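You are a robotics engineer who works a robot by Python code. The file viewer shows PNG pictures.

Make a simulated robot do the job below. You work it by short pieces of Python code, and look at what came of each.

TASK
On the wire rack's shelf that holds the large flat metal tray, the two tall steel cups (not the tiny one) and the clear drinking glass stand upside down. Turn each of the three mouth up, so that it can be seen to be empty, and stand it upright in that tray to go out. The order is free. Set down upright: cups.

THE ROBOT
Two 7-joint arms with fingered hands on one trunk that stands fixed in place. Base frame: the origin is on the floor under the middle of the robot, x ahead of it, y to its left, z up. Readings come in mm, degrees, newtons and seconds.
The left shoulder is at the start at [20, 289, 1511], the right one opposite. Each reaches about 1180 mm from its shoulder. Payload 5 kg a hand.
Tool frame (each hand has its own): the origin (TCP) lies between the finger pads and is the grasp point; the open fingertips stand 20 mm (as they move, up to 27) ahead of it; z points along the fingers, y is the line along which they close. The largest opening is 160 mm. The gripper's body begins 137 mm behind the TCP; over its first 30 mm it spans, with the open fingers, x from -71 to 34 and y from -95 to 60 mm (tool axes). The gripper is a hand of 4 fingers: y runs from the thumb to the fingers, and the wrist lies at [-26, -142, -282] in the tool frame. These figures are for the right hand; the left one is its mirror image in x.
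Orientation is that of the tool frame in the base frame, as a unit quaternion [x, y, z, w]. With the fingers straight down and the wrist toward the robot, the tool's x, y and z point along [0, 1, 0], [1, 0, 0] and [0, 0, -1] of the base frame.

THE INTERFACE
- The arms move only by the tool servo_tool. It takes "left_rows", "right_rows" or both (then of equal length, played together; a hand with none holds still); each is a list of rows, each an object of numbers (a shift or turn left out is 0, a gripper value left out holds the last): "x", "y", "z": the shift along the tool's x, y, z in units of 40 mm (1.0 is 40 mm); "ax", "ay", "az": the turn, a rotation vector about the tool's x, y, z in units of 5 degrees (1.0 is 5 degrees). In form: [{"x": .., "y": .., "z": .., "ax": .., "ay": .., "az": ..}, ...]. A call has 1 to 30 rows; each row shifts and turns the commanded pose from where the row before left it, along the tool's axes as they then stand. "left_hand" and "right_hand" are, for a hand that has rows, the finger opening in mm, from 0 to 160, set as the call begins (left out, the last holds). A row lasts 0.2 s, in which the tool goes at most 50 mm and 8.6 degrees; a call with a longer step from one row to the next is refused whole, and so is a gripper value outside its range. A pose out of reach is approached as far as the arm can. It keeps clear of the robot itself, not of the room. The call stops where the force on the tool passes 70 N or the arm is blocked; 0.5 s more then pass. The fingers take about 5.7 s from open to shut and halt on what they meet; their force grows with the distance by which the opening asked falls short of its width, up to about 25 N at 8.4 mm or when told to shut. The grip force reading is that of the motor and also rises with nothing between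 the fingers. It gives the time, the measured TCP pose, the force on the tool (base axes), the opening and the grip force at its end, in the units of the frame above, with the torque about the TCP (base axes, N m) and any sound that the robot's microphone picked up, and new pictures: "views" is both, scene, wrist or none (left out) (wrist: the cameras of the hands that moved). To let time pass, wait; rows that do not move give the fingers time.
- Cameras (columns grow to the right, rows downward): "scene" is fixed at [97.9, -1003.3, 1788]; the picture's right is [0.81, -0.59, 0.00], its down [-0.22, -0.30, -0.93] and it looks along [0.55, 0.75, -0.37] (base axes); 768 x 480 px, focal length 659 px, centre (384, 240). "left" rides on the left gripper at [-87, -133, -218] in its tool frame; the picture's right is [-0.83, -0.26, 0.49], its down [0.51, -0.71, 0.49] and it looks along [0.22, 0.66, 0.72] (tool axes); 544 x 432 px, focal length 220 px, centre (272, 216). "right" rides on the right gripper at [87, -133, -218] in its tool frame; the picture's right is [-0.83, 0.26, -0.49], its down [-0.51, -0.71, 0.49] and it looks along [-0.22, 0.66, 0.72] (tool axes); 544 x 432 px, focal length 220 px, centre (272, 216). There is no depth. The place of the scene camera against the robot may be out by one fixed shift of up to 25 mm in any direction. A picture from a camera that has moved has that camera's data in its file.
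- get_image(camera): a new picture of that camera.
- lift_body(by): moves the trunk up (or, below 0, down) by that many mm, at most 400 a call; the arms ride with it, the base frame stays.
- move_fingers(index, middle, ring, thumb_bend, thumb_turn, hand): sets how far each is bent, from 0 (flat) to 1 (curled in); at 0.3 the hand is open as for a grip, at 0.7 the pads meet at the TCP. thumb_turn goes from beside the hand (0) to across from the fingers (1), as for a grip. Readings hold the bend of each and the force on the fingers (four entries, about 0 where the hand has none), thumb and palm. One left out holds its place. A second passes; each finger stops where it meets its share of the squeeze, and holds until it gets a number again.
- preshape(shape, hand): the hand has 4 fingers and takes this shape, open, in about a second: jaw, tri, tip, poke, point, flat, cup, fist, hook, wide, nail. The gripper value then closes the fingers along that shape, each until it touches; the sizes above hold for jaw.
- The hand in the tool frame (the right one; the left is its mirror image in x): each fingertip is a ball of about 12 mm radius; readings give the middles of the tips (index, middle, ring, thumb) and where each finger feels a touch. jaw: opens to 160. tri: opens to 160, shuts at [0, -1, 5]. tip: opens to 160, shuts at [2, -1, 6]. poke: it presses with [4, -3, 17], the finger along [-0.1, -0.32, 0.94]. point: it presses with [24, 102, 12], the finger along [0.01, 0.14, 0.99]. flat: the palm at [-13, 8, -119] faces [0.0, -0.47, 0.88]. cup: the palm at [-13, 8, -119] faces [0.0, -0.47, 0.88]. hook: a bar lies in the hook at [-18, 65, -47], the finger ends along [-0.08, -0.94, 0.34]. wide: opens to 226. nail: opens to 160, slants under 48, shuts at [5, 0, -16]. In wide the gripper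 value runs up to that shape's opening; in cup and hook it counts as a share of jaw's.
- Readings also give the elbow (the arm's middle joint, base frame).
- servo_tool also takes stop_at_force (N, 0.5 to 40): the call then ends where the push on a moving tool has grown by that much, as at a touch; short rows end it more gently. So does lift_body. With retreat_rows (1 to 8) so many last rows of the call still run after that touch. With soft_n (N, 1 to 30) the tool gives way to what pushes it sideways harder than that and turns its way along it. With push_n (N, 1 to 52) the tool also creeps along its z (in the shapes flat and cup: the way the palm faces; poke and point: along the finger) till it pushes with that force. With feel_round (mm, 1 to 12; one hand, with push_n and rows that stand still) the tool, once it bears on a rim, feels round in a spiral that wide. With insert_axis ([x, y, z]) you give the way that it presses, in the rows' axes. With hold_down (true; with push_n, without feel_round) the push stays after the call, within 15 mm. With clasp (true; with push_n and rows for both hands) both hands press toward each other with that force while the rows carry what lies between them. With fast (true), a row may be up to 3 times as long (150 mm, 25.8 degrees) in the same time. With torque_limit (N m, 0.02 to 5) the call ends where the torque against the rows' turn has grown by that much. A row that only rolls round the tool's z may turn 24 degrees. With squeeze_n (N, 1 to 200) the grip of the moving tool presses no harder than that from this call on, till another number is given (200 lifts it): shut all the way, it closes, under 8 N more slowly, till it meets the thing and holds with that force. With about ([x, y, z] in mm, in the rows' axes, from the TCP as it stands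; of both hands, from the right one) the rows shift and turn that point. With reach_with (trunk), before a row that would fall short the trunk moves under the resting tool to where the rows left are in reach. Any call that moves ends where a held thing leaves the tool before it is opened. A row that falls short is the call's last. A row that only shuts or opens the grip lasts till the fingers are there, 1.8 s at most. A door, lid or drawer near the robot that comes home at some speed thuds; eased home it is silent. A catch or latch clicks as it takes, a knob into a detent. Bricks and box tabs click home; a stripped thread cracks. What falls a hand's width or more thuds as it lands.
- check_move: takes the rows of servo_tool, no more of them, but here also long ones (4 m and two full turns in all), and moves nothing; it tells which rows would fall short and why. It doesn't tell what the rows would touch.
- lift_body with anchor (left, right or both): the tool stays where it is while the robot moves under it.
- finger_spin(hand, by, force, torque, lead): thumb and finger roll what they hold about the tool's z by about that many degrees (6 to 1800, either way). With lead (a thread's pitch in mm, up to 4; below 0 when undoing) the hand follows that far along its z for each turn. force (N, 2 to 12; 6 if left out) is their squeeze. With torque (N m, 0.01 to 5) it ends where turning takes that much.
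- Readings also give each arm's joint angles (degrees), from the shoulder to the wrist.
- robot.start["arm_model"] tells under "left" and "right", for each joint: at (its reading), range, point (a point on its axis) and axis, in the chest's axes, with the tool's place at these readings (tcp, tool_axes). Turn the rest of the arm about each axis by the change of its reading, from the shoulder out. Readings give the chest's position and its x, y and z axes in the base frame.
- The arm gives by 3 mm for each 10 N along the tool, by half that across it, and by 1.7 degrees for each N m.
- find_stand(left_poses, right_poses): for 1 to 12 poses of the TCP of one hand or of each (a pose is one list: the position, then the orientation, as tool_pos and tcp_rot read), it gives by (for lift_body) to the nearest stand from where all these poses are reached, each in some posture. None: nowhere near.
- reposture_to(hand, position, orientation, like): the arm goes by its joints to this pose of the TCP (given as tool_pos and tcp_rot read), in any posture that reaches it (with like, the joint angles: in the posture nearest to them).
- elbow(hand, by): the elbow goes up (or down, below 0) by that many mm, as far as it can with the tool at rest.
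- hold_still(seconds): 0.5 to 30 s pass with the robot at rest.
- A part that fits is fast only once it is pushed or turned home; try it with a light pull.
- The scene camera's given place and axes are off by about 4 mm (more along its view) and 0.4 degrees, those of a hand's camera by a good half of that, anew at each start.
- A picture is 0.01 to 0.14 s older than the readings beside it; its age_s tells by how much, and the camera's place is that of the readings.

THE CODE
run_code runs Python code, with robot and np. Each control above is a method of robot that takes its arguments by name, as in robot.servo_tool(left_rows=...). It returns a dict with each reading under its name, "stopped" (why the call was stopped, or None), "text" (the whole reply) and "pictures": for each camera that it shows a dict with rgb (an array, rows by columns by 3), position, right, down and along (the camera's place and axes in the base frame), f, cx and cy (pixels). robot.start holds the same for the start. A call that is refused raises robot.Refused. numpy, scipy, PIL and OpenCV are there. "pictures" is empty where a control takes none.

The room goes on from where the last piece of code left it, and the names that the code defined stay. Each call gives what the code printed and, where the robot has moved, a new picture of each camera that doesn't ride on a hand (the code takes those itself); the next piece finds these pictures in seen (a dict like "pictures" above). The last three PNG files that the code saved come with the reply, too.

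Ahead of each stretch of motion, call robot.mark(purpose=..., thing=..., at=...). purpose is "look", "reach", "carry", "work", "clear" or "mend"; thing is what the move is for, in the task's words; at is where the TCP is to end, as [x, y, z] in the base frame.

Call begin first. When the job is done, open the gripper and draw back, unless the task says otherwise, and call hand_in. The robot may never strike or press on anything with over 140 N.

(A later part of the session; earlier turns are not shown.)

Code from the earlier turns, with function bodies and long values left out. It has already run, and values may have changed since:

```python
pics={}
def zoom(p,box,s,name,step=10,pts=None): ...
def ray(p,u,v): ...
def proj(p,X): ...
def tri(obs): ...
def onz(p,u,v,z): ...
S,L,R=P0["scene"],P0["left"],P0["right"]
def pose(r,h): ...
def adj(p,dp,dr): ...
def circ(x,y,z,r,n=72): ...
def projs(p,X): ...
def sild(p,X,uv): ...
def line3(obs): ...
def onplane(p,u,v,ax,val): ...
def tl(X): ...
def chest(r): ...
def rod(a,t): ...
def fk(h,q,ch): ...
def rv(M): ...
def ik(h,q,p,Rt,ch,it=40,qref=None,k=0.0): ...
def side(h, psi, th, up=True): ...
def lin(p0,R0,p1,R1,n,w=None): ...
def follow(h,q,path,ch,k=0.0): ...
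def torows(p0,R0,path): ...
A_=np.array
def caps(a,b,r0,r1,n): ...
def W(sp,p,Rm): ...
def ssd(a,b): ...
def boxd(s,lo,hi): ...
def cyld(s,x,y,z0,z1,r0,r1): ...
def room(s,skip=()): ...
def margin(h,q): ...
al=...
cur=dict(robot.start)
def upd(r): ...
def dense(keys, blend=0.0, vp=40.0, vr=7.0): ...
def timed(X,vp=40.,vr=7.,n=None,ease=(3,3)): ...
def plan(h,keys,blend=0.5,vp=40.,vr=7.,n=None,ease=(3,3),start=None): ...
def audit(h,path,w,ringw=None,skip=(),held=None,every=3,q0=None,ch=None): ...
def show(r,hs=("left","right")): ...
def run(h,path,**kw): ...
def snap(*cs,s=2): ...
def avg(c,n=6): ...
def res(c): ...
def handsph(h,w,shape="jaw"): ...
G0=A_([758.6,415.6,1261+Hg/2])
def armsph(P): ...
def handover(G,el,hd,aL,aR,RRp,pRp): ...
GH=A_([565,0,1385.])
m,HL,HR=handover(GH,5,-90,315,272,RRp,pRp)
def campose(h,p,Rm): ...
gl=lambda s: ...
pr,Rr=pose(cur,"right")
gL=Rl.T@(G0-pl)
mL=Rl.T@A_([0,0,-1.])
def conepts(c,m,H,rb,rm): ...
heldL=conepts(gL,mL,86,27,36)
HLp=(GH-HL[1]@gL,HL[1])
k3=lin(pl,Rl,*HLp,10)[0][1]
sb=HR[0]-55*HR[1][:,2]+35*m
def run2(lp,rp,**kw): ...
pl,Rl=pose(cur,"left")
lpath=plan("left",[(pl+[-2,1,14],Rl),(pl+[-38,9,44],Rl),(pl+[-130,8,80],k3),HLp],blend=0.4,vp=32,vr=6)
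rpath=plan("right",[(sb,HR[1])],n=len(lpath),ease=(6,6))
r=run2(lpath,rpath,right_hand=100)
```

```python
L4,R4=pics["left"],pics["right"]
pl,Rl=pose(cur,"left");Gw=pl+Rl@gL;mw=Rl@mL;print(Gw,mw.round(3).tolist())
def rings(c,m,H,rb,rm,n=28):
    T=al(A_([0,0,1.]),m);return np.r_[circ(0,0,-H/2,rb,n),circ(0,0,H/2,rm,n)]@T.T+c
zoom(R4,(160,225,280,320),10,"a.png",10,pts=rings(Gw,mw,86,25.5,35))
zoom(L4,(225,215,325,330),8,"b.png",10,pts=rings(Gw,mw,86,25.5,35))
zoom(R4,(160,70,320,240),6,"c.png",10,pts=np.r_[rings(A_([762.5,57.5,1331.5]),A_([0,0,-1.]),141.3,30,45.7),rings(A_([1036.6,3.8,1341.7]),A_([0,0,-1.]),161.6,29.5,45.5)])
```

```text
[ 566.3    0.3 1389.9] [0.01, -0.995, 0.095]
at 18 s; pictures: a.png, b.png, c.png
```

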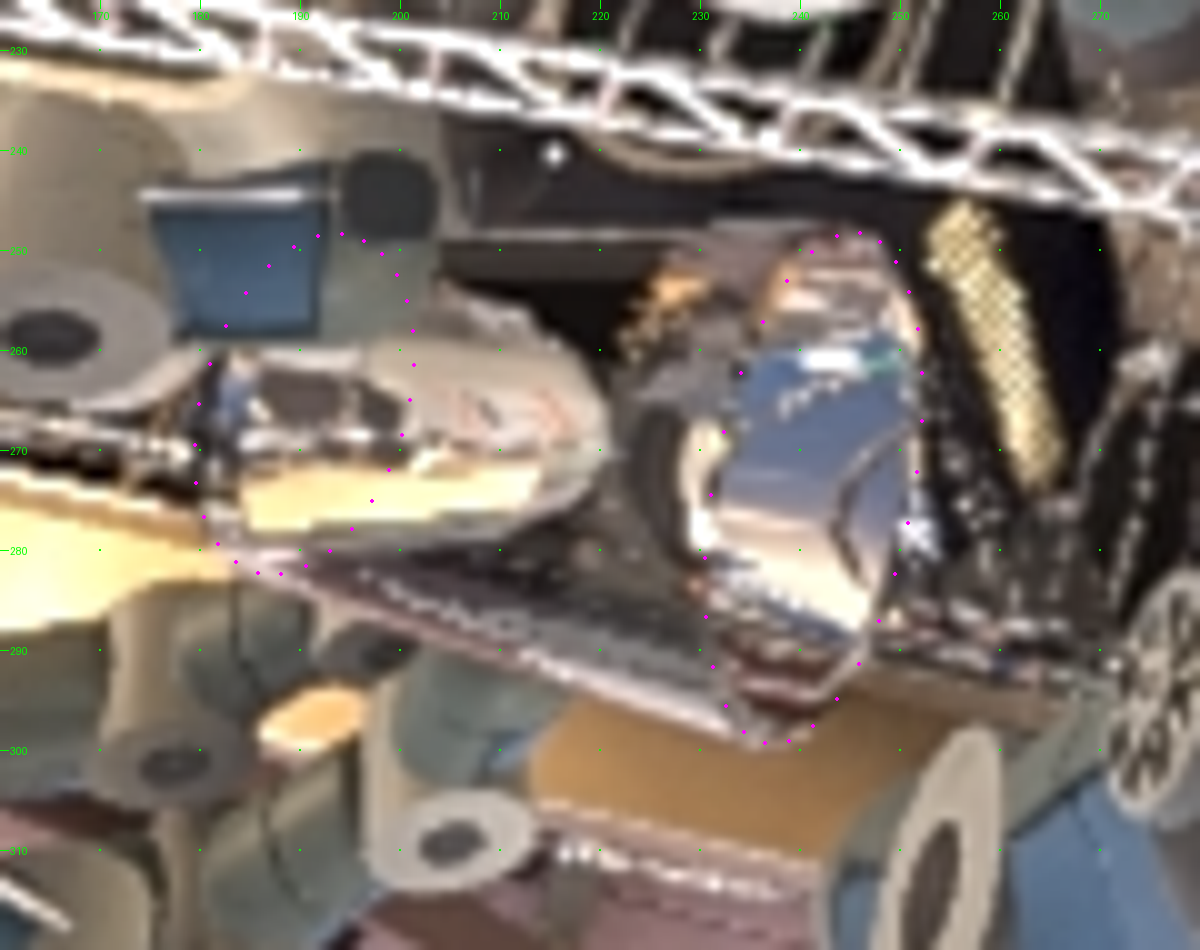

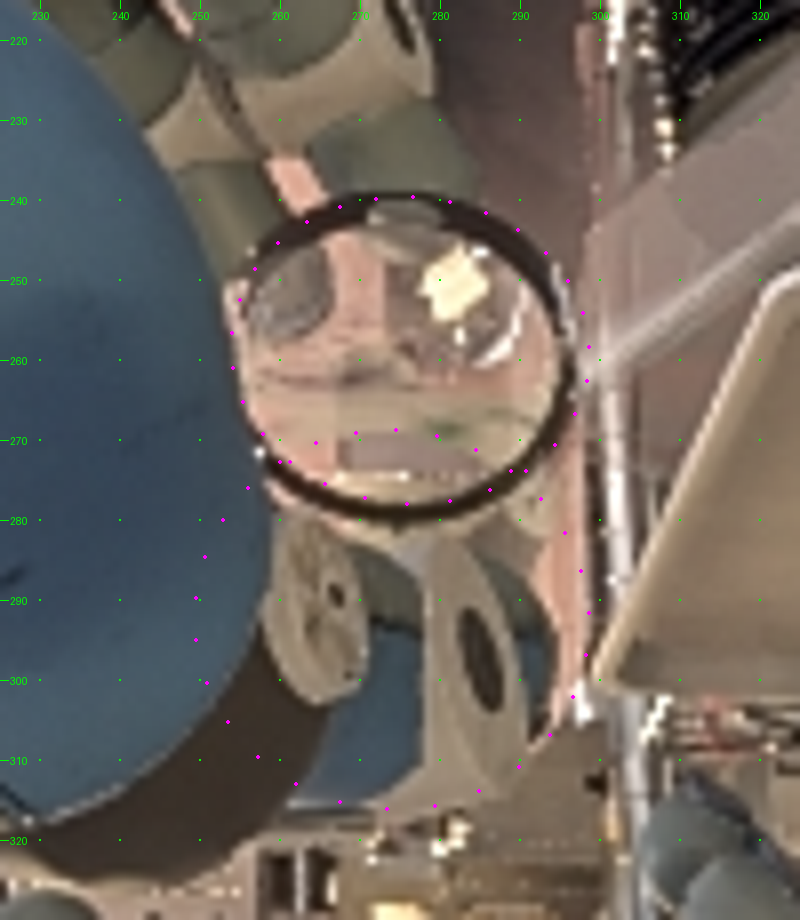

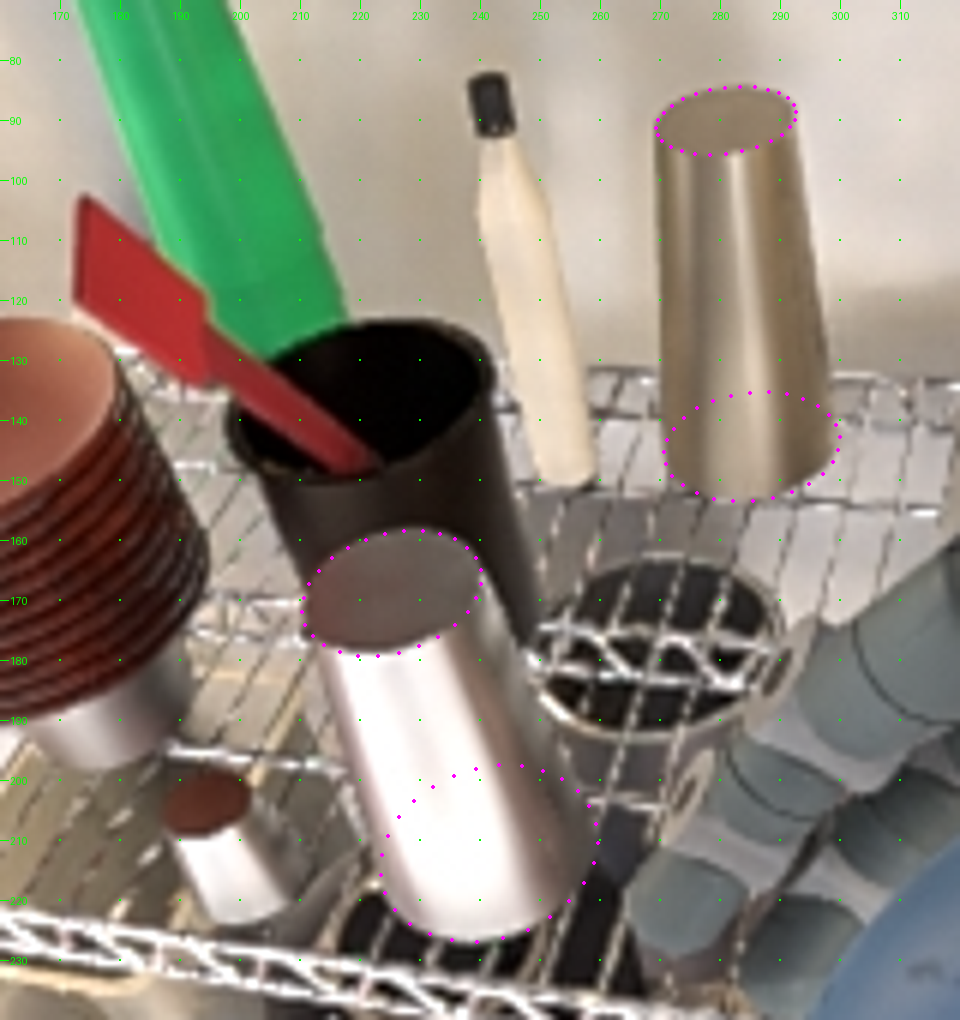

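```python
RH=al(m,mw)@HR[1]
pH=Gw+mw*(43-25)-RH@A_([0,-1,5.3])
path=plan("right",[(pH,RH)],vp=22)
Lsp=W(handsph("left",50,"tri"),pl,Rl);Gs=W(heldL,pl,Rl)
print([(round(ssd(Lsp,W(handsph("right",95,"tri"),*b))),round(ssd(Gs,W(handsph("right",95,"tri"),*b)))) for b in path])
robot.mark(purpose="reach",thing="clear drinking glass",at=pH.tolist())
r=run("right",path,right_hand=90)
pr,Rr=pose(cur,"right");pl,Rl=pose(cur,"left");Gw=pl+Rl@gL;mw=Rl@mL
e=Rr.T@(Gw+mw*18-pr);print("glass point in right tool",e,Rr.T@mw*100)
if not r["stopped"] and np.linalg.norm(e-[0,-1,5.3])<4:
    r=upd(robot.servo_tool(right_rows=[{}]*2,right_hand=0,squeeze_n=12));show(r)
snap("left","right")
```

```text
[(90, 39), (82, 31), (70, 21), (57, 15), (49, 12), (41, 12), (37, 13)]
stopped None t 20.1 []
right {'tool_pos': [568.6, -20.2, 1394.7], 'tcp_rot': [0.69, 0.658, 0.163, -0.254], 'wrist_force': [0.4, 0.5, 0.1], 'torque': [0.01, 0.03, 0.02], 'width': 89.5, 'finger_force': 0.0, 'shape': 'tri', 'bend': [0.48, 0.47, 0.95, 0.47, 1.0], 'finger forces': [0.0, 0.1, 0.0, 0.0, 0.0, 0.1], 'fingertips': [[15.1, 56.9, 5.2], [-15.9, 57.2, 5.6], [-44.9, -10.1, -86.1], [0.3, -58.0, 5.5]], 'joint angles': [125.9, 45.2, 67.2, 126.3, 81.2, 45.5, -76.4], 'elbow': [300.0, -583.7, 1699.0]}
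glass point in right tool [ 0.1 -0.8  5.6] [-76.7   0.2 -64.2]
stopped None t 22.5 []
left {'tool_pos': [560.7, 27.2, 1385.5], 'tcp_rot': [0.3, -0.67, 0.674, -0.078], 'wrist_force': [-0.5, 0.5, -1.0], 'mean force': [-0.27, 0.19, -1.67], 'torque': [0.01, -0.02, 0.02], 'width': 45.3, 'finger_force': 11.9, 'shape': 'tri', 'bend': [0.59, 0.59, 1.0, 0.57, 1.0], 'finger forces': [7.1, 4.6, 0.0, 0.1, 10.4, 0.0], 'fingertips': [[-14.9, 33.3, 7.3], [16.0, 34.0, 5.3], [44.7, -6.9, -103.3], [-0.1, -41.0, 5.0]], 'touch': [[-11.0, 23.3, 6.0], [14.9, 23.5, 8.2], None, [2.1, -29.8, 4.8]], 'joint angles': [130.1, 51.6, 50.7, 132.5, 110.0, 19.6, 15.4], 'elbow': [261.4, 623.7, 1687.8]}
right {'tool_pos': [567.2, -19.8, 1394.8], 'tcp_rot': [0.691, 0.656, 0.162, -0.255], 'wrist_force': [0.0, -0.6, -0.6], 'mean force': [0.16, -0.18, 0.07], 'torque': [0.01, 0.04, -0.01], 'width': 55.8, 'finger_force': 11.6, 'shape': 'tri', 'bend': [0.57, 0.57, 1.0, 0.56, 1.0], 'finger forces': [5.9, 6.1, 0.0, 0.0, 11.4, 0.0], 'fingertips': [[14.8, 39.2, 6.2], [-16.0, 39.1, 6.0], [-45.3, -8.6, -100.1], [0.8, -43.9, 5.2]], 'touch': [[10.4, 30.3, 8.8], [-14.6, 29.1, 2.8], None, [-3.2, -34.4, 6.0]], 'joint angles': [125.9, 45.2, 67.2, 126.4, 81.3, 45.6, -76.3], 'elbow': [300.0, -583.7, 1699.0]}
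at 23 s; pictures: scene, left.png, right.png
```

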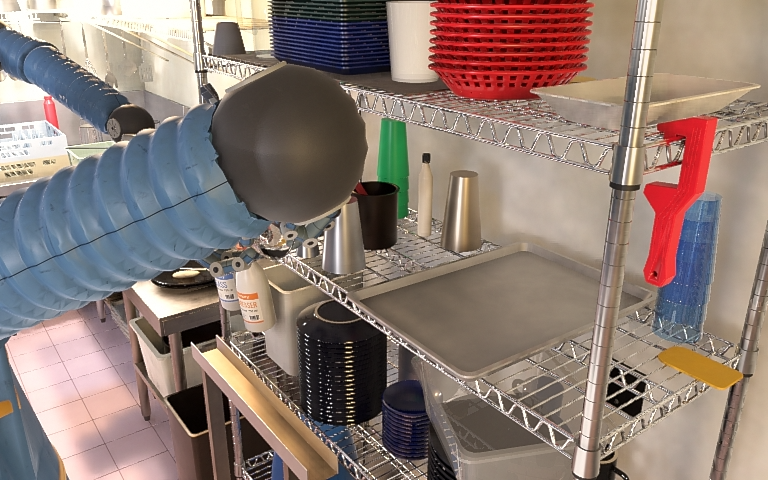

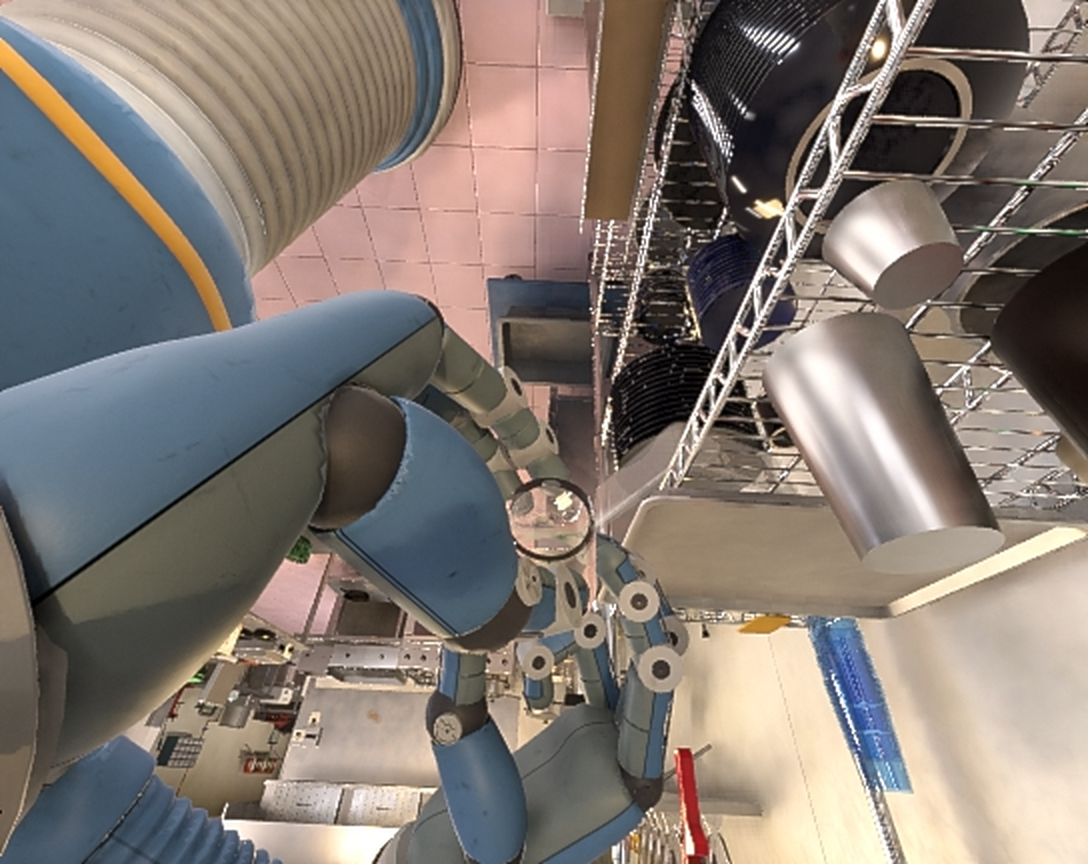

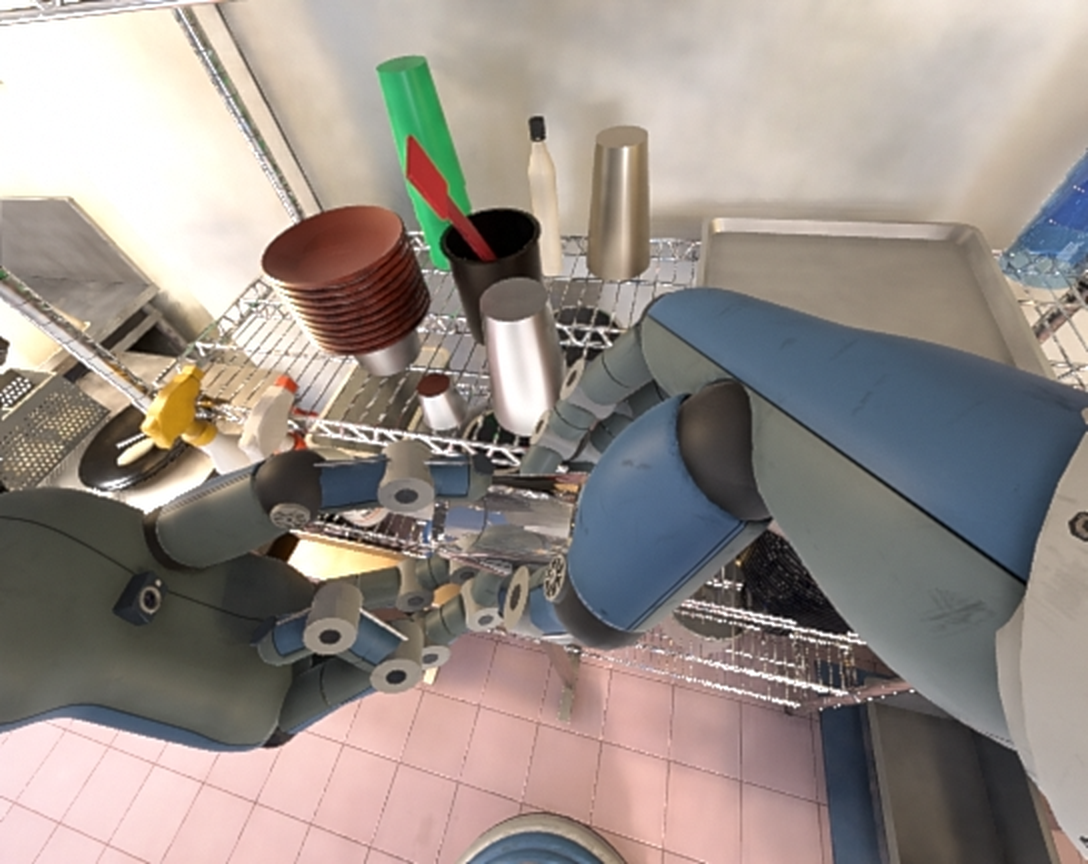

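```python
L5,R5=pics["left"],pics["right"]
pr,Rr=pose(cur,"right");pl,Rl=pose(cur,"left")
gR=Rr.T@(pl+Rl@gL-pr);mR=Rr.T@(Rl@mL);print(gR,mR*100)
robot.mark(purpose="clear",thing="clear drinking glass",at=[515,240,1400])
r=upd(robot.servo_tool(left_rows=[{}],left_hand=85));show(r)
snap("right",s=0);R6=pics["right"]
pr,Rr=pose(cur,"right");pl,Rl=pose(cur,"left")
zoom(R6,(190,210,310,320),8,"a.png",10,pts=rings(pr+Rr@gR,Rr@mR,86,25.5,35))
heldR=conepts(gR,mR,86,26,35.5)
R0_=side("right",-8,40,False);RG=al(R0_@mR,A_([0,0,1.]))@R0_
G1=A_([838,-290,1263+43.]);pG=G1-RG@gR
k=lin(pr,Rr,pG,RG,20)
rpath=plan("right",[(pr+[5,-45,2],Rr),(pG+[-150,20,58],k[17][1]),(pG+[-12,0,42],RG),(pG+[0,0,10],RG)],blend=0.6,vp=34,vr=6)
audit("right",rpath,60,"tri",held=heldR,every=2)
lpath=plan("left",[([515,240,1400],Rl)],n=12);lpath+=[lpath[-1]]*(len(rpath)-12)
print([round(ssd(np.r_[W(handsph("right",60,"tri"),*b),W(heldR,*b)],W(handsph("left",85,"tri"),*a))) for a,b in zip(lpath,rpath)])
print(robot.check_move(left_rows=torows(pl,Rl,lpath),right_rows=torows(pr,Rr,rpath))["text"])
```

```text
[13.6  0.3 16.6] [-76.7   0.4 -64.2]
stopped None t 23.9 []
left {'tool_pos': [560.9, 27.0, 1385.7], 'tcp_rot': [0.3, -0.67, 0.674, -0.078], 'wrist_force': [0.0, -0.5, -0.1], 'mean force': [-0.09, 0.07, -0.5], 'torque': [0.01, 0.01, 0.01], 'width': 85.3, 'finger_force': 0.0, 'shape': 'tri', 'bend': [0.49, 0.48, 0.95, 0.48, 1.0], 'finger forces': [0.0, 0.1, 0.0, 0.0, 0.0, 0.0], 'fingertips': [[-14.9, 53.8, 7.8], [14.4, 55.4, 7.4], [45.2, -11.9, -86.4], [-0.9, -56.9, 5.3]], 'joint angles': [130.1, 51.6, 50.8, 132.5, 110.1, 19.6, 15.4], 'elbow': [260.1, 622.3, 1690.6]}
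right {'tool_pos': [567.0, -19.7, 1394.4], 'tcp_rot': [0.69, 0.657, 0.163, -0.255], 'wrist_force': [-0.8, -0.5, -0.1], 'mean force': [0.25, -0.25, -0.06], 'torque': [-0.04, 0.02, -0.01], 'width': 55.5, 'finger_force': 11.9, 'shape': 'tri', 'bend': [0.57, 0.57, 1.0, 0.56, 1.0], 'finger forces': [4.6, 6.6, 0.1, 0.0, 10.9, 0.0], 'fingertips': [[14.7, 38.2, 6.1], [-16.0, 39.1, 6.0], [-44.9, -7.0, -103.4], [0.8, -43.9, 5.2]], 'touch': [[11.5, 30.3, 8.9], [-15.1, 28.7, 3.1], None, [-3.0, -33.5, 5.3]], 'joint angles': [125.9, 45.2, 67.2, 126.4, 81.2, 45.6, -76.3], 'elbow': [302.7, -583.2, 1698.4]}
0 [ 568.  -28. 1395.] [125  46  67 125  82  45 -79] 0 el [ 301 -587 1693] [(107, 'trayF'), (107, 'trayL'), (110, 'upper')] [(115, 'trayF'), (115, 'trayL')]
2 [ 575.  -67. 1396.] [126  51  66 125  85  45 -88] 0 el [ 278 -613 1681] [(91, 'trayF'), (91, 'trayL'), (103, 'upper')] [(102, 'trayF'), (102, 'trayL')]
4 [ 587.  -93. 1395.] [ 127   52   65  124   84   45 -100] 0 el [ 270 -619 1680] [(87, 'trayF'), (87, 'trayL'), (92, 'upper')] [(95, 'trayF'), (95, 'trayL')]
6 [ 600. -116. 1394.] [ 128   53   64  123   83   45 -112] 0 el [ 264 -624 1680] [(84, 'upper'), (89, 'trayF'), (89, 'trayL')] [(85, 'trayF'), (85, 'trayL')]
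8 [ 612. -138. 1392.] [ 128   54   63  123   81   44 -124] 0 el [ 257 -630 1678] [(73, 'upper'), (91, 'trayF'), (93, 'trayL')] [(70, 'trayF'), (70, 'trayL')]
10 [ 624. -161. 1391.] [ 129   55   62  123   79   43 -135] 0 el [ 249 -637 1675] [(66, 'upper'), (94, 'trayF'), (97, 'trayL')] [(57, 'trayF'), (57, 'trayL')]
12 [ 637. -183. 1390.] [ 130   57   61  123   78   41 -146] 0 el [ 240 -645 1670] [(62, 'upper'), (92, 'trayF'), (97, 'trayL')] [(45, 'trayF'), (57, 'trayL')]
14 [ 649. -206. 1389.] [ 131   59   59  123   76   38 -158] 0 el [ 229 -653 1666] [(62, 'upper'), (84, 'trayF'), (101, 'trayL')] [(36, 'trayF'), (68, 'trayL')]
16 [ 661. -228. 1387.] [ 133   60   54  123   75   34 -170] 0 el [ 216 -660 1666] [(66, 'upper'), (79, 'trayF'), (108, 'trayL')] [(32, 'trayF'), (61, 'shelf')]
18 [ 674. -251. 1386.] [ 151   50   28  123   71   15 -172] 0 el [ 190 -622 1758] [(74, 'upper'), (79, 'trayF'), (105, 'shelf')] [(33, 'trayF'), (56, 'shelf')]
20 [ 705. -272. 1383.] [ 153   46   20  120   61    5 -172] 0 el [ 196 -599 1782] [(74, 'upper'), (82, 'trayF'), (97, 'shelf')] [(37, 'trayF'), (54, 'shelf')]
22 [ 769. -282. 1375.] [ 147   41   20  110   56   -2 -172] 0 el [ 239 -569 1784] [(48, 'upper'), (88, 'shelf'), (108, 'trayR')] [(48, 'shelf'), (81, 'trayF')]
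24 [ 822. -289. 1358.] [ 140   38   22  102   52   -7 -172] 0 el [ 278 -553 1765] [(37, 'upper'), (69, 'shelf'), (92, 'trayR')] [(33, 'shelf'), (96, 'trayR')]
26 [ 834. -290. 1337.] [ 136   39   25  100   49   -6 -172] 0 el [ 292 -559 1743] [(45, 'upper'), (48, 'shelf'), (79, 'trayR')] [(12, 'shelf'), (92, 'trayR')]
[17, 23, 50, 87, 123, 159, 194, 229, 266, 297, 322, 342, 357, 373, 387, 395, 404, 412, 422, 432, 445, 456, 469, 482, 491, 495, 497]
every row is in reach
left fingertips at the last pose, as now bent (base frame): [[515.0, 236.0, 1343.0], [491.0, 220.0, 1351.0], [438.0, 292.0, 1430.0], [535.0, 240.0, 1453.0]]
right fingertips at the last pose, as now bent (base frame): [[836.0, -251.0, 1323.0], [856.0, -253.0, 1346.0], [784.0, -289.0, 1439.0], [833.0, -333.0, 1334.0]]
at 24 s; pictures: scene, a.png
```

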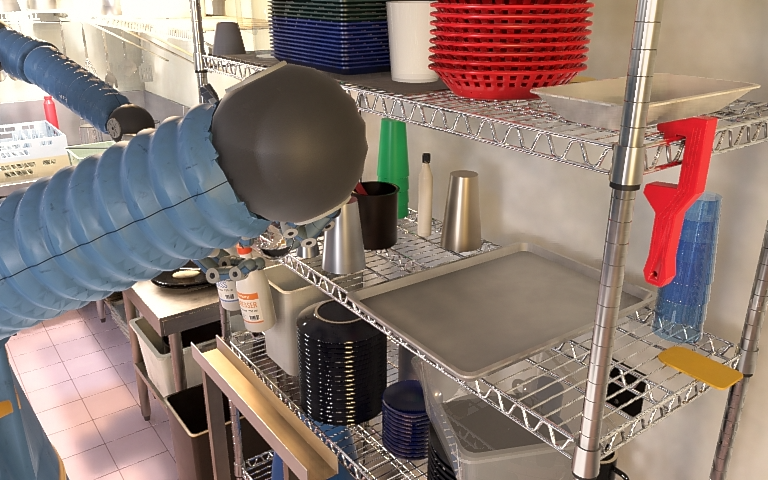

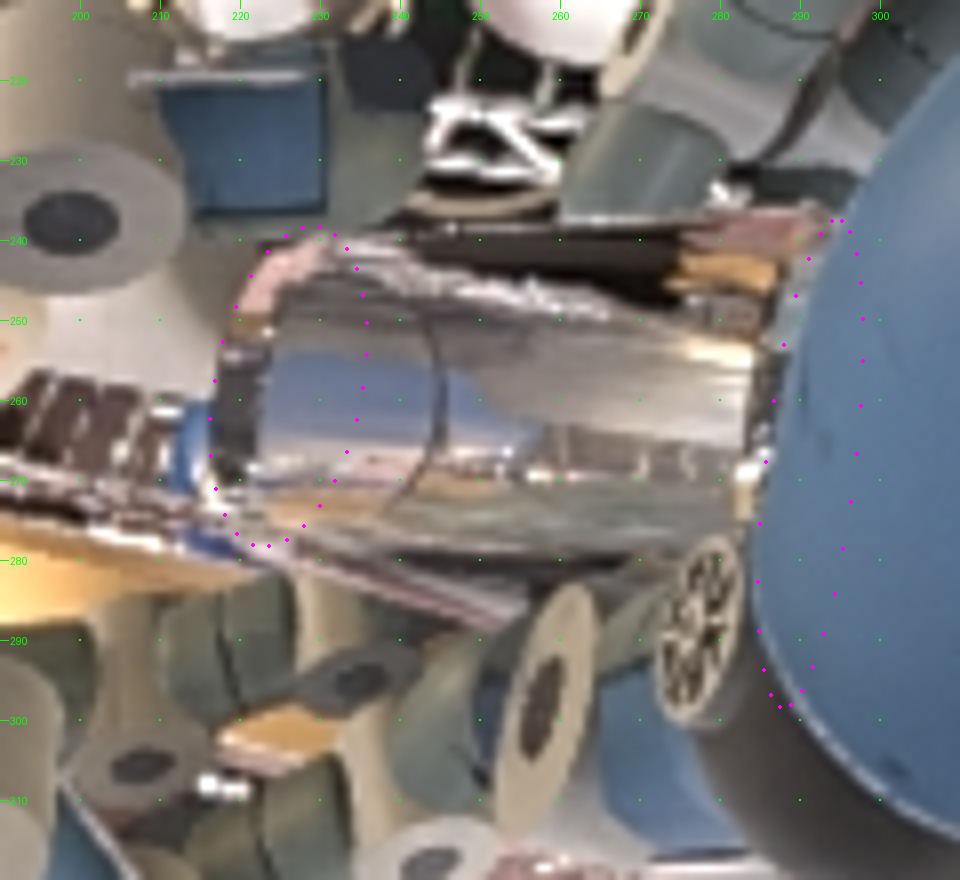

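```python
rs=[robot.get_image(camera="left") for i in range(8)]
print(rs[0].keys())
if "right_wrist_force" in rs[0]: print(np.mean([x["right_wrist_force"] for x in rs],0),np.mean([x["left_wrist_force"] for x in rs],0))
zoom(rs[0]["pictures"]["left"],(200,190,350,350),6,"a.png",10,pts=rings(pr+Rr@gR,Rr@mR,86,25.5,35))
for ps in (-25,-8,10,25):
    R0_=side("right",ps,40,False);Rg=al(R0_@mR,A_([0,0,1.]))@R0_;pg=G1-Rg@gR;k=lin(pr,Rr,pg,Rg,20)
    for kk in (13,17):
        p_=plan("right",[(pr+[5,-45,2],Rr),(pg+[-150,20,58],k[kk][1]),(pg+[-12,0,42],Rg),(pg+[0,0,10],Rg)],blend=0.6,vp=34,vr=6)
        o=follow("right",cur["right_joint angles"],p_,chest(cur),0.1)
        print(ps,kk,len(p_),o[-1][0],round(min(margin("right",x[0]) for x in o)),min(room(np.r_[W(handsph("right",60,"tri"),*a),armsph(x[2])])[0] for a,x in zip(p_,o)))
```

```text
dict_keys(['stopped', 'text', 'taken', 'pictures'])
-25 13 23 [ 135.9   35.3   27.4  105.8   24.4   16.9 -133.8] 9 (36, 'upper')
-25 17 25 [ 136.7   34.1   25.8  105.8   20.8   16.4 -129. ] 13 (45, 'upper')
-8 13 25 [ 133.5   42.6   29.4   99.8    3.3   -3.9 -128.9] 0 (34, 'upper')
-8 17 27 [ 133.2   42.8   29.8   99.8   -2.3   -3.9 -123.6] 1 (37, 'upper')
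10 13 26 [  67.9   38.4  145.1   75.5   90.    70.7 -172. ] 0 (-56, 'upper')
10 17 28 [  67.8   38.4  145.1   75.5   90.    70.7 -172. ] 0 (-56, 'upper')
25 13 28 [  75.    28.8  147.    51.8   93.7   83.2 -172. ] 0 (-51, 'upper')
25 17 30 [  74.7   28.9  147.    52.5   93.7   83.1 -172. ] 0 (-51, 'upper')
at 24 s; pictures: a.png
```

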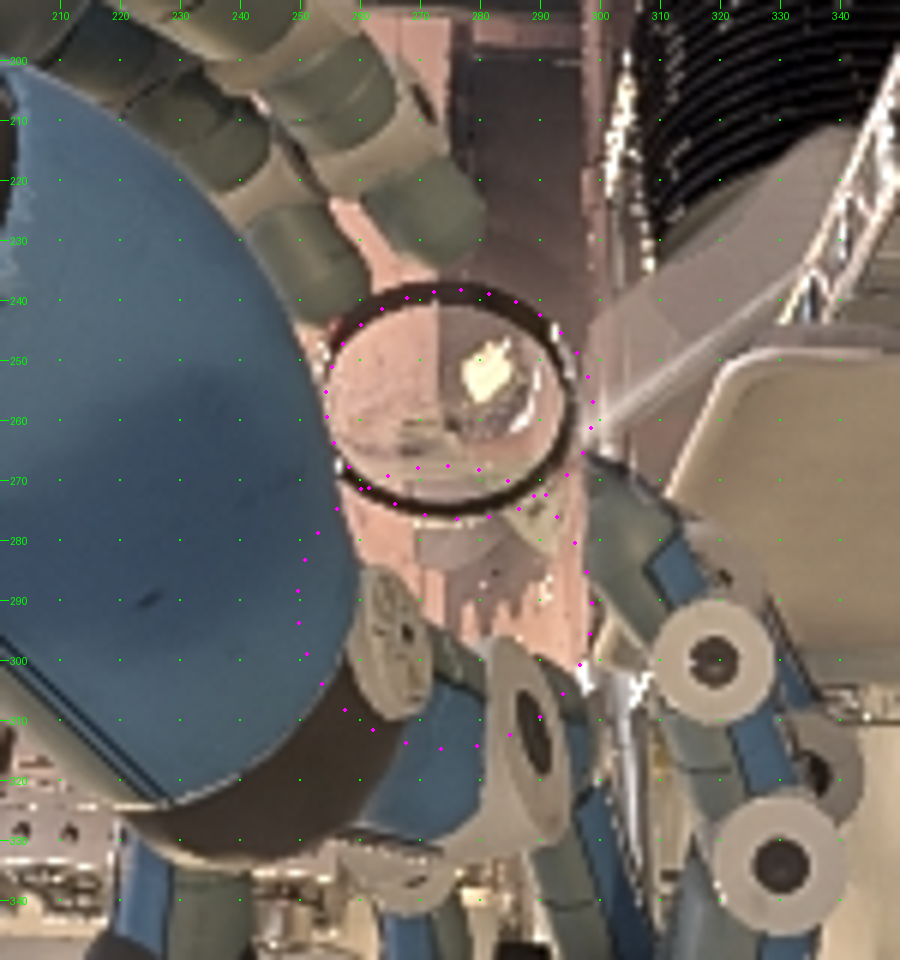

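```python
R0_=side("right",-25,40,False);RG=al(R0_@mR,A_([0,0,1.]))@R0_;pG=G1-RG@gR;k=lin(pr,Rr,pG,RG,20)
rpath=plan("right",[(pr+[5,-45,2],Rr),(pG+[-150,30,60],k[16][1]),(pG+[-12,2,44],RG),(pG+[0,0,12],RG)],blend=0.6,vp=34,vr=6)
lpath=plan("left",[([515,240,1400],Rl)],n=12);lpath+=[lpath[-1]]*(len(rpath)-12)
c=robot.check_move(left_rows=torows(pl,Rl,lpath),right_rows=torows(pr,Rr,rpath))["text"];print(c[:60],min(room(W(heldR,*b))[0] for b in rpath[:-3]))
assert c.startswith("every row")
robot.mark(purpose="carry",thing="clear drinking glass",at=pG.tolist())
r=run2(lpath,rpath)
snap("left","right","scene",s=0)
pr,Rr=pose(cur,"right");X=rings(pr+Rr@gR,Rr@mR,86,25.5,35)
def zat(p,X,name,pad=25,size=900):
    uv=projs(p,X);lo=np.maximum(uv.min(0)-pad,0).astype(int);hi=np.minimum(uv.max(0)+pad,p["rgb"].shape[1::-1]).astype(int)
    zoom(p,(lo[0],lo[1],hi[0],hi[1]),max(2,int(size/max(hi-lo))),name,10,pts=X)
zat(pics["scene"],X,"a.png");zat(pics["right"],X,"b.png");zat(pics["left"],X,"c.png")
```

```text
every row is in reach
left fingertips at the last pose, as n (33, 'trayF')
stopped None t 30.0 []
left {'tool_pos': [515.3, 238.0, 1398.9], 'tcp_rot': [0.3, -0.67, 0.675, -0.078], 'wrist_force': [-0.2, -0.2, 0.7], 'torque': [-0.05, 0.04, 0.04], 'width': 85.4, 'finger_force': 0.1, 'shape': 'tri', 'bend': [0.49, 0.48, 0.95, 0.48, 1.0], 'finger forces': [0.1, 0.0, 0.0, 0.1, 0.0, 0.0], 'fingertips': [[-15.3, 55.5, 7.3], [14.4, 55.4, 7.4], [45.2, -11.9, -86.4], [-0.9, -56.9, 5.3]], 'joint angles': [132.9, 88.7, 55.5, 132.2, 124.6, 52.2, -15.2], 'elbow': [62.0, 733.2, 1521.5]}
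right {'tool_pos': [835.1, -287.4, 1341.2], 'tcp_rot': [0.198, 0.884, -0.091, 0.413], 'wrist_force': [-0.1, -0.5, 0.0], 'torque': [0.01, -0.03, 0.0], 'width': 56.5, 'finger_force': 12.1, 'shape': 'tri', 'bend': [0.57, 0.57, 1.0, 0.56, 1.0], 'finger forces': [5.9, 6.0, 0.1, 0.1, 11.6, 0.1], 'fingertips': [[14.7, 38.2, 6.1], [-16.0, 39.1, 6.0], [-44.9, -7.0, -103.4], [0.6, -43.7, 5.0]], 'touch': [[10.3, 29.7, 9.4], [-14.8, 28.4, 2.7], None, [-1.8, -34.0, 5.8]], 'joint angles': [133.2, 40.9, 34.8, 107.1, 37.3, 21.1, -151.6], 'elbow': [296.8, -566.7, 1730.8]}
at 30 s; pictures: scene, a.png, b.png, c.png
```

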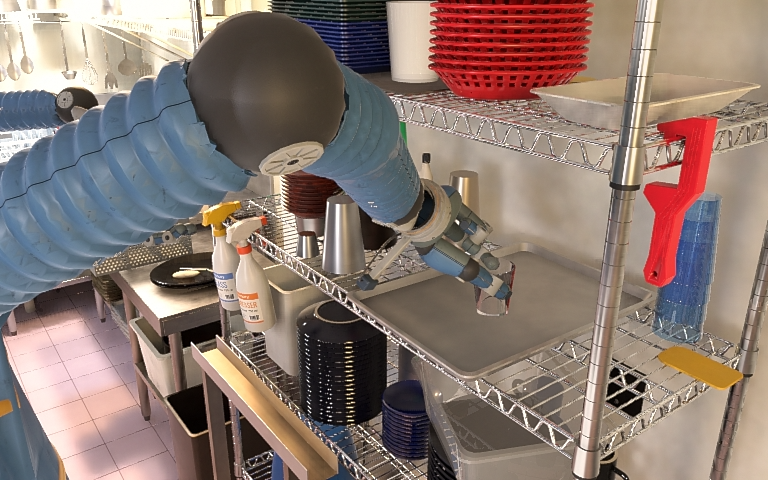

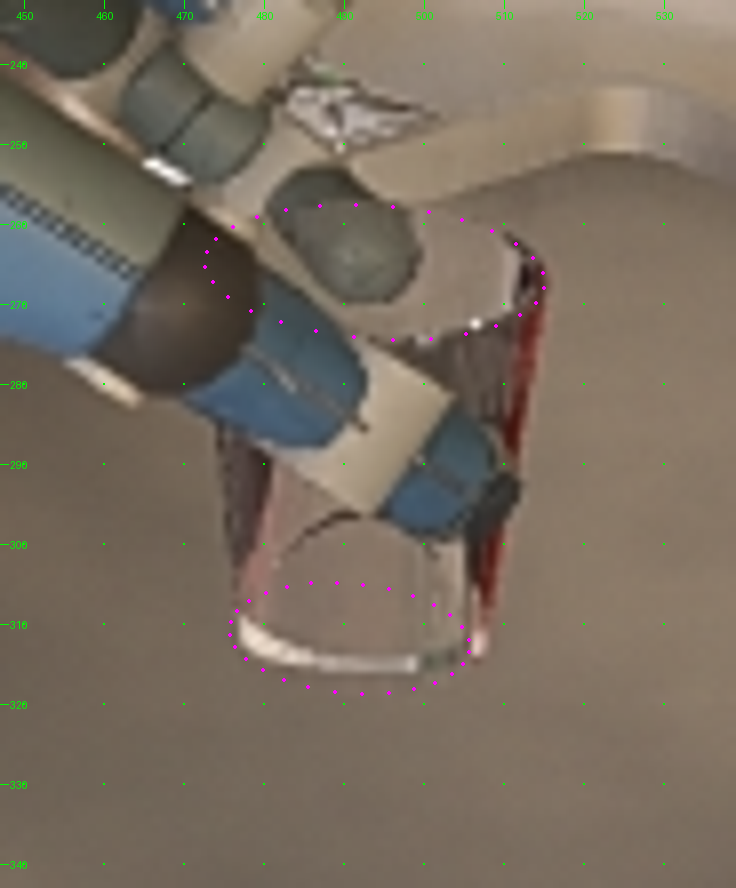

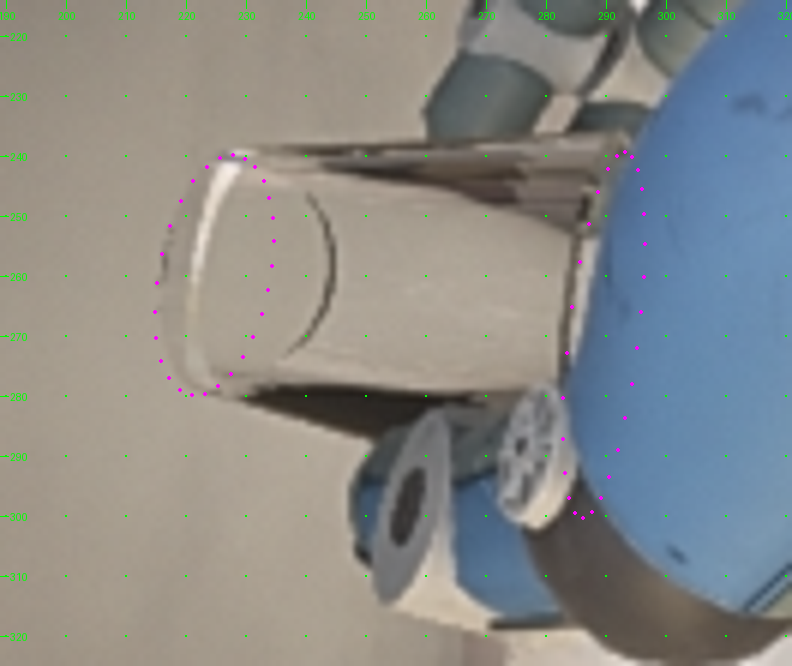

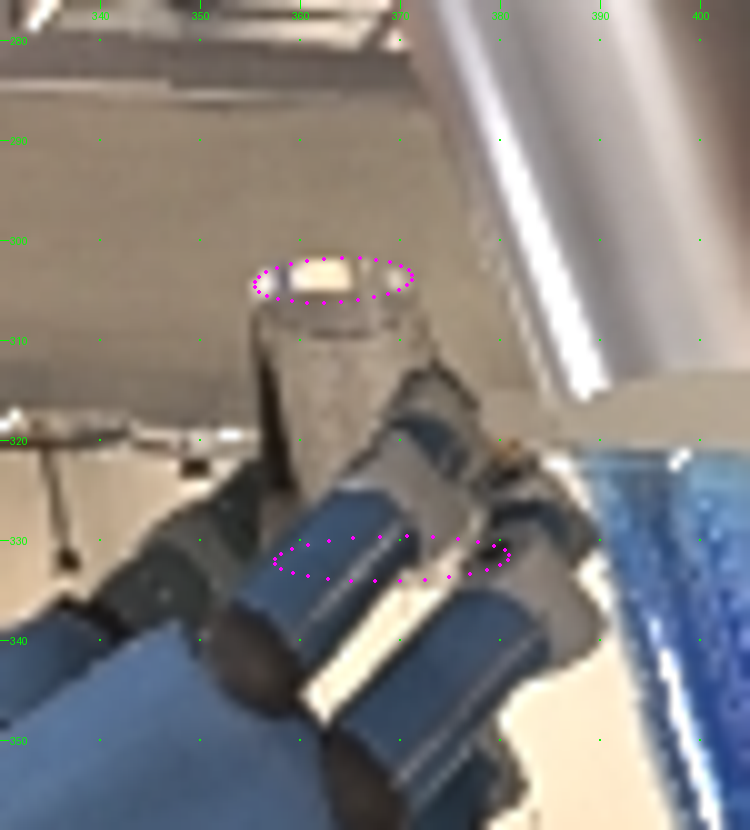

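```python
pr,Rr=pose(cur,"right")
path=[(pr+[0,0,-d],Rr) for d in (4,8,10.5,12.5,14.5,16,17.5)]
r=run("right",path,stop_at_force=3)
print("base z",(pose(cur,"right")[0]+Rr@(gR-43*mR)))
snap("right","scene",s=0)
pr,Rr=pose(cur,"right");X=rings(pr+Rr@gR,Rr@mR,86,25.5,35)
zat(pics["scene"],X,"a.png",size=600);zat(pics["right"],X,"b.png",size=600)
```

```text
stopped stopped in row 4 (right hand): the force on the tool changed by as much as was asked; the commanded pose now lies on the row's line, as far along as the tool got t 31.3 []
right {'tool_pos': [836.5, -287.5, 1336.6], 'tcp_rot': [0.199, 0.884, -0.089, 0.414], 'wrist_force': [-0.5, -0.1, -1.1], 'torque': [0.03, 0.03, 0.01], 'width': 56.5, 'finger_force': 12.4, 'shape': 'tri', 'bend': [0.57, 0.57, 1.0, 0.56, 1.0], 'finger forces': [6.1, 6.3, 0.1, 0.1, 11.5, 0.1], 'fingertips': [[14.7, 38.2, 6.1], [-16.0, 39.1, 6.0], [-44.9, -7.0, -103.4], [-1.0, -44.2, 5.1]], 'touch': [[11.4, 29.6, 9.0], [-15.3, 28.8, 3.1], None, [-3.3, -33.9, 5.8]], 'joint angles': [133.4, 40.1, 33.6, 107.0, 34.2, 20.6, -148.0], 'elbow': [297.8, -563.1, 1736.0]}
base z [ 840.2 -288.9 1272.5]
at 31 s; pictures: scene, a.png, b.png
```

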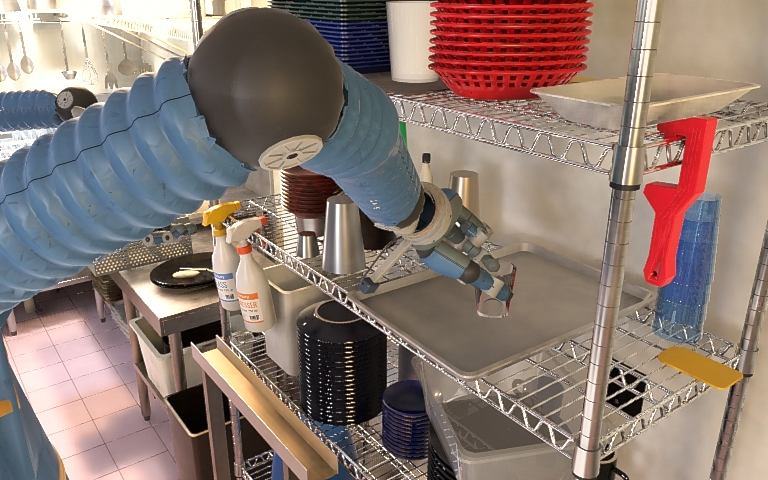

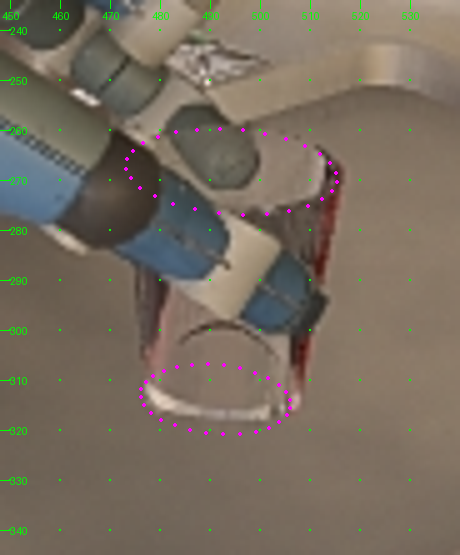

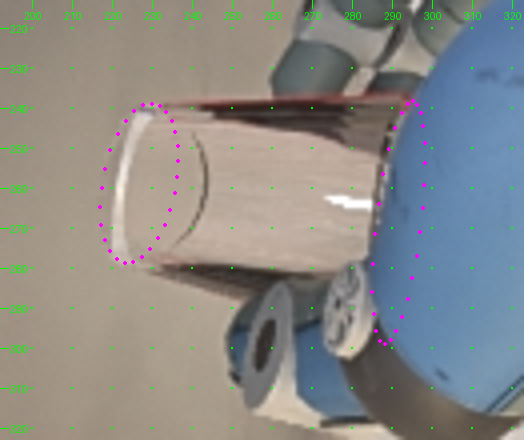

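```python
r=upd(robot.hold_still(seconds=0.6));print(r["right_mean force"],r["left_mean force"],r["right_tool_pos"],r["right_torque"])
zoom(R5,(340,95,510,160),8,"a.png",10);zoom(L5,(290,235,470,320),7,"b.png",10);zoom(S,(340,230,560,310),7,"c.png",10)
```

```text
[0.21, 0.04, -0.1] [0.06, 0.29, 0.11] [836.3, -287.6, 1336.7] [0.08, 0.02, -0.03]
at 32 s; pictures: scene, a.png, b.png, c.png
```

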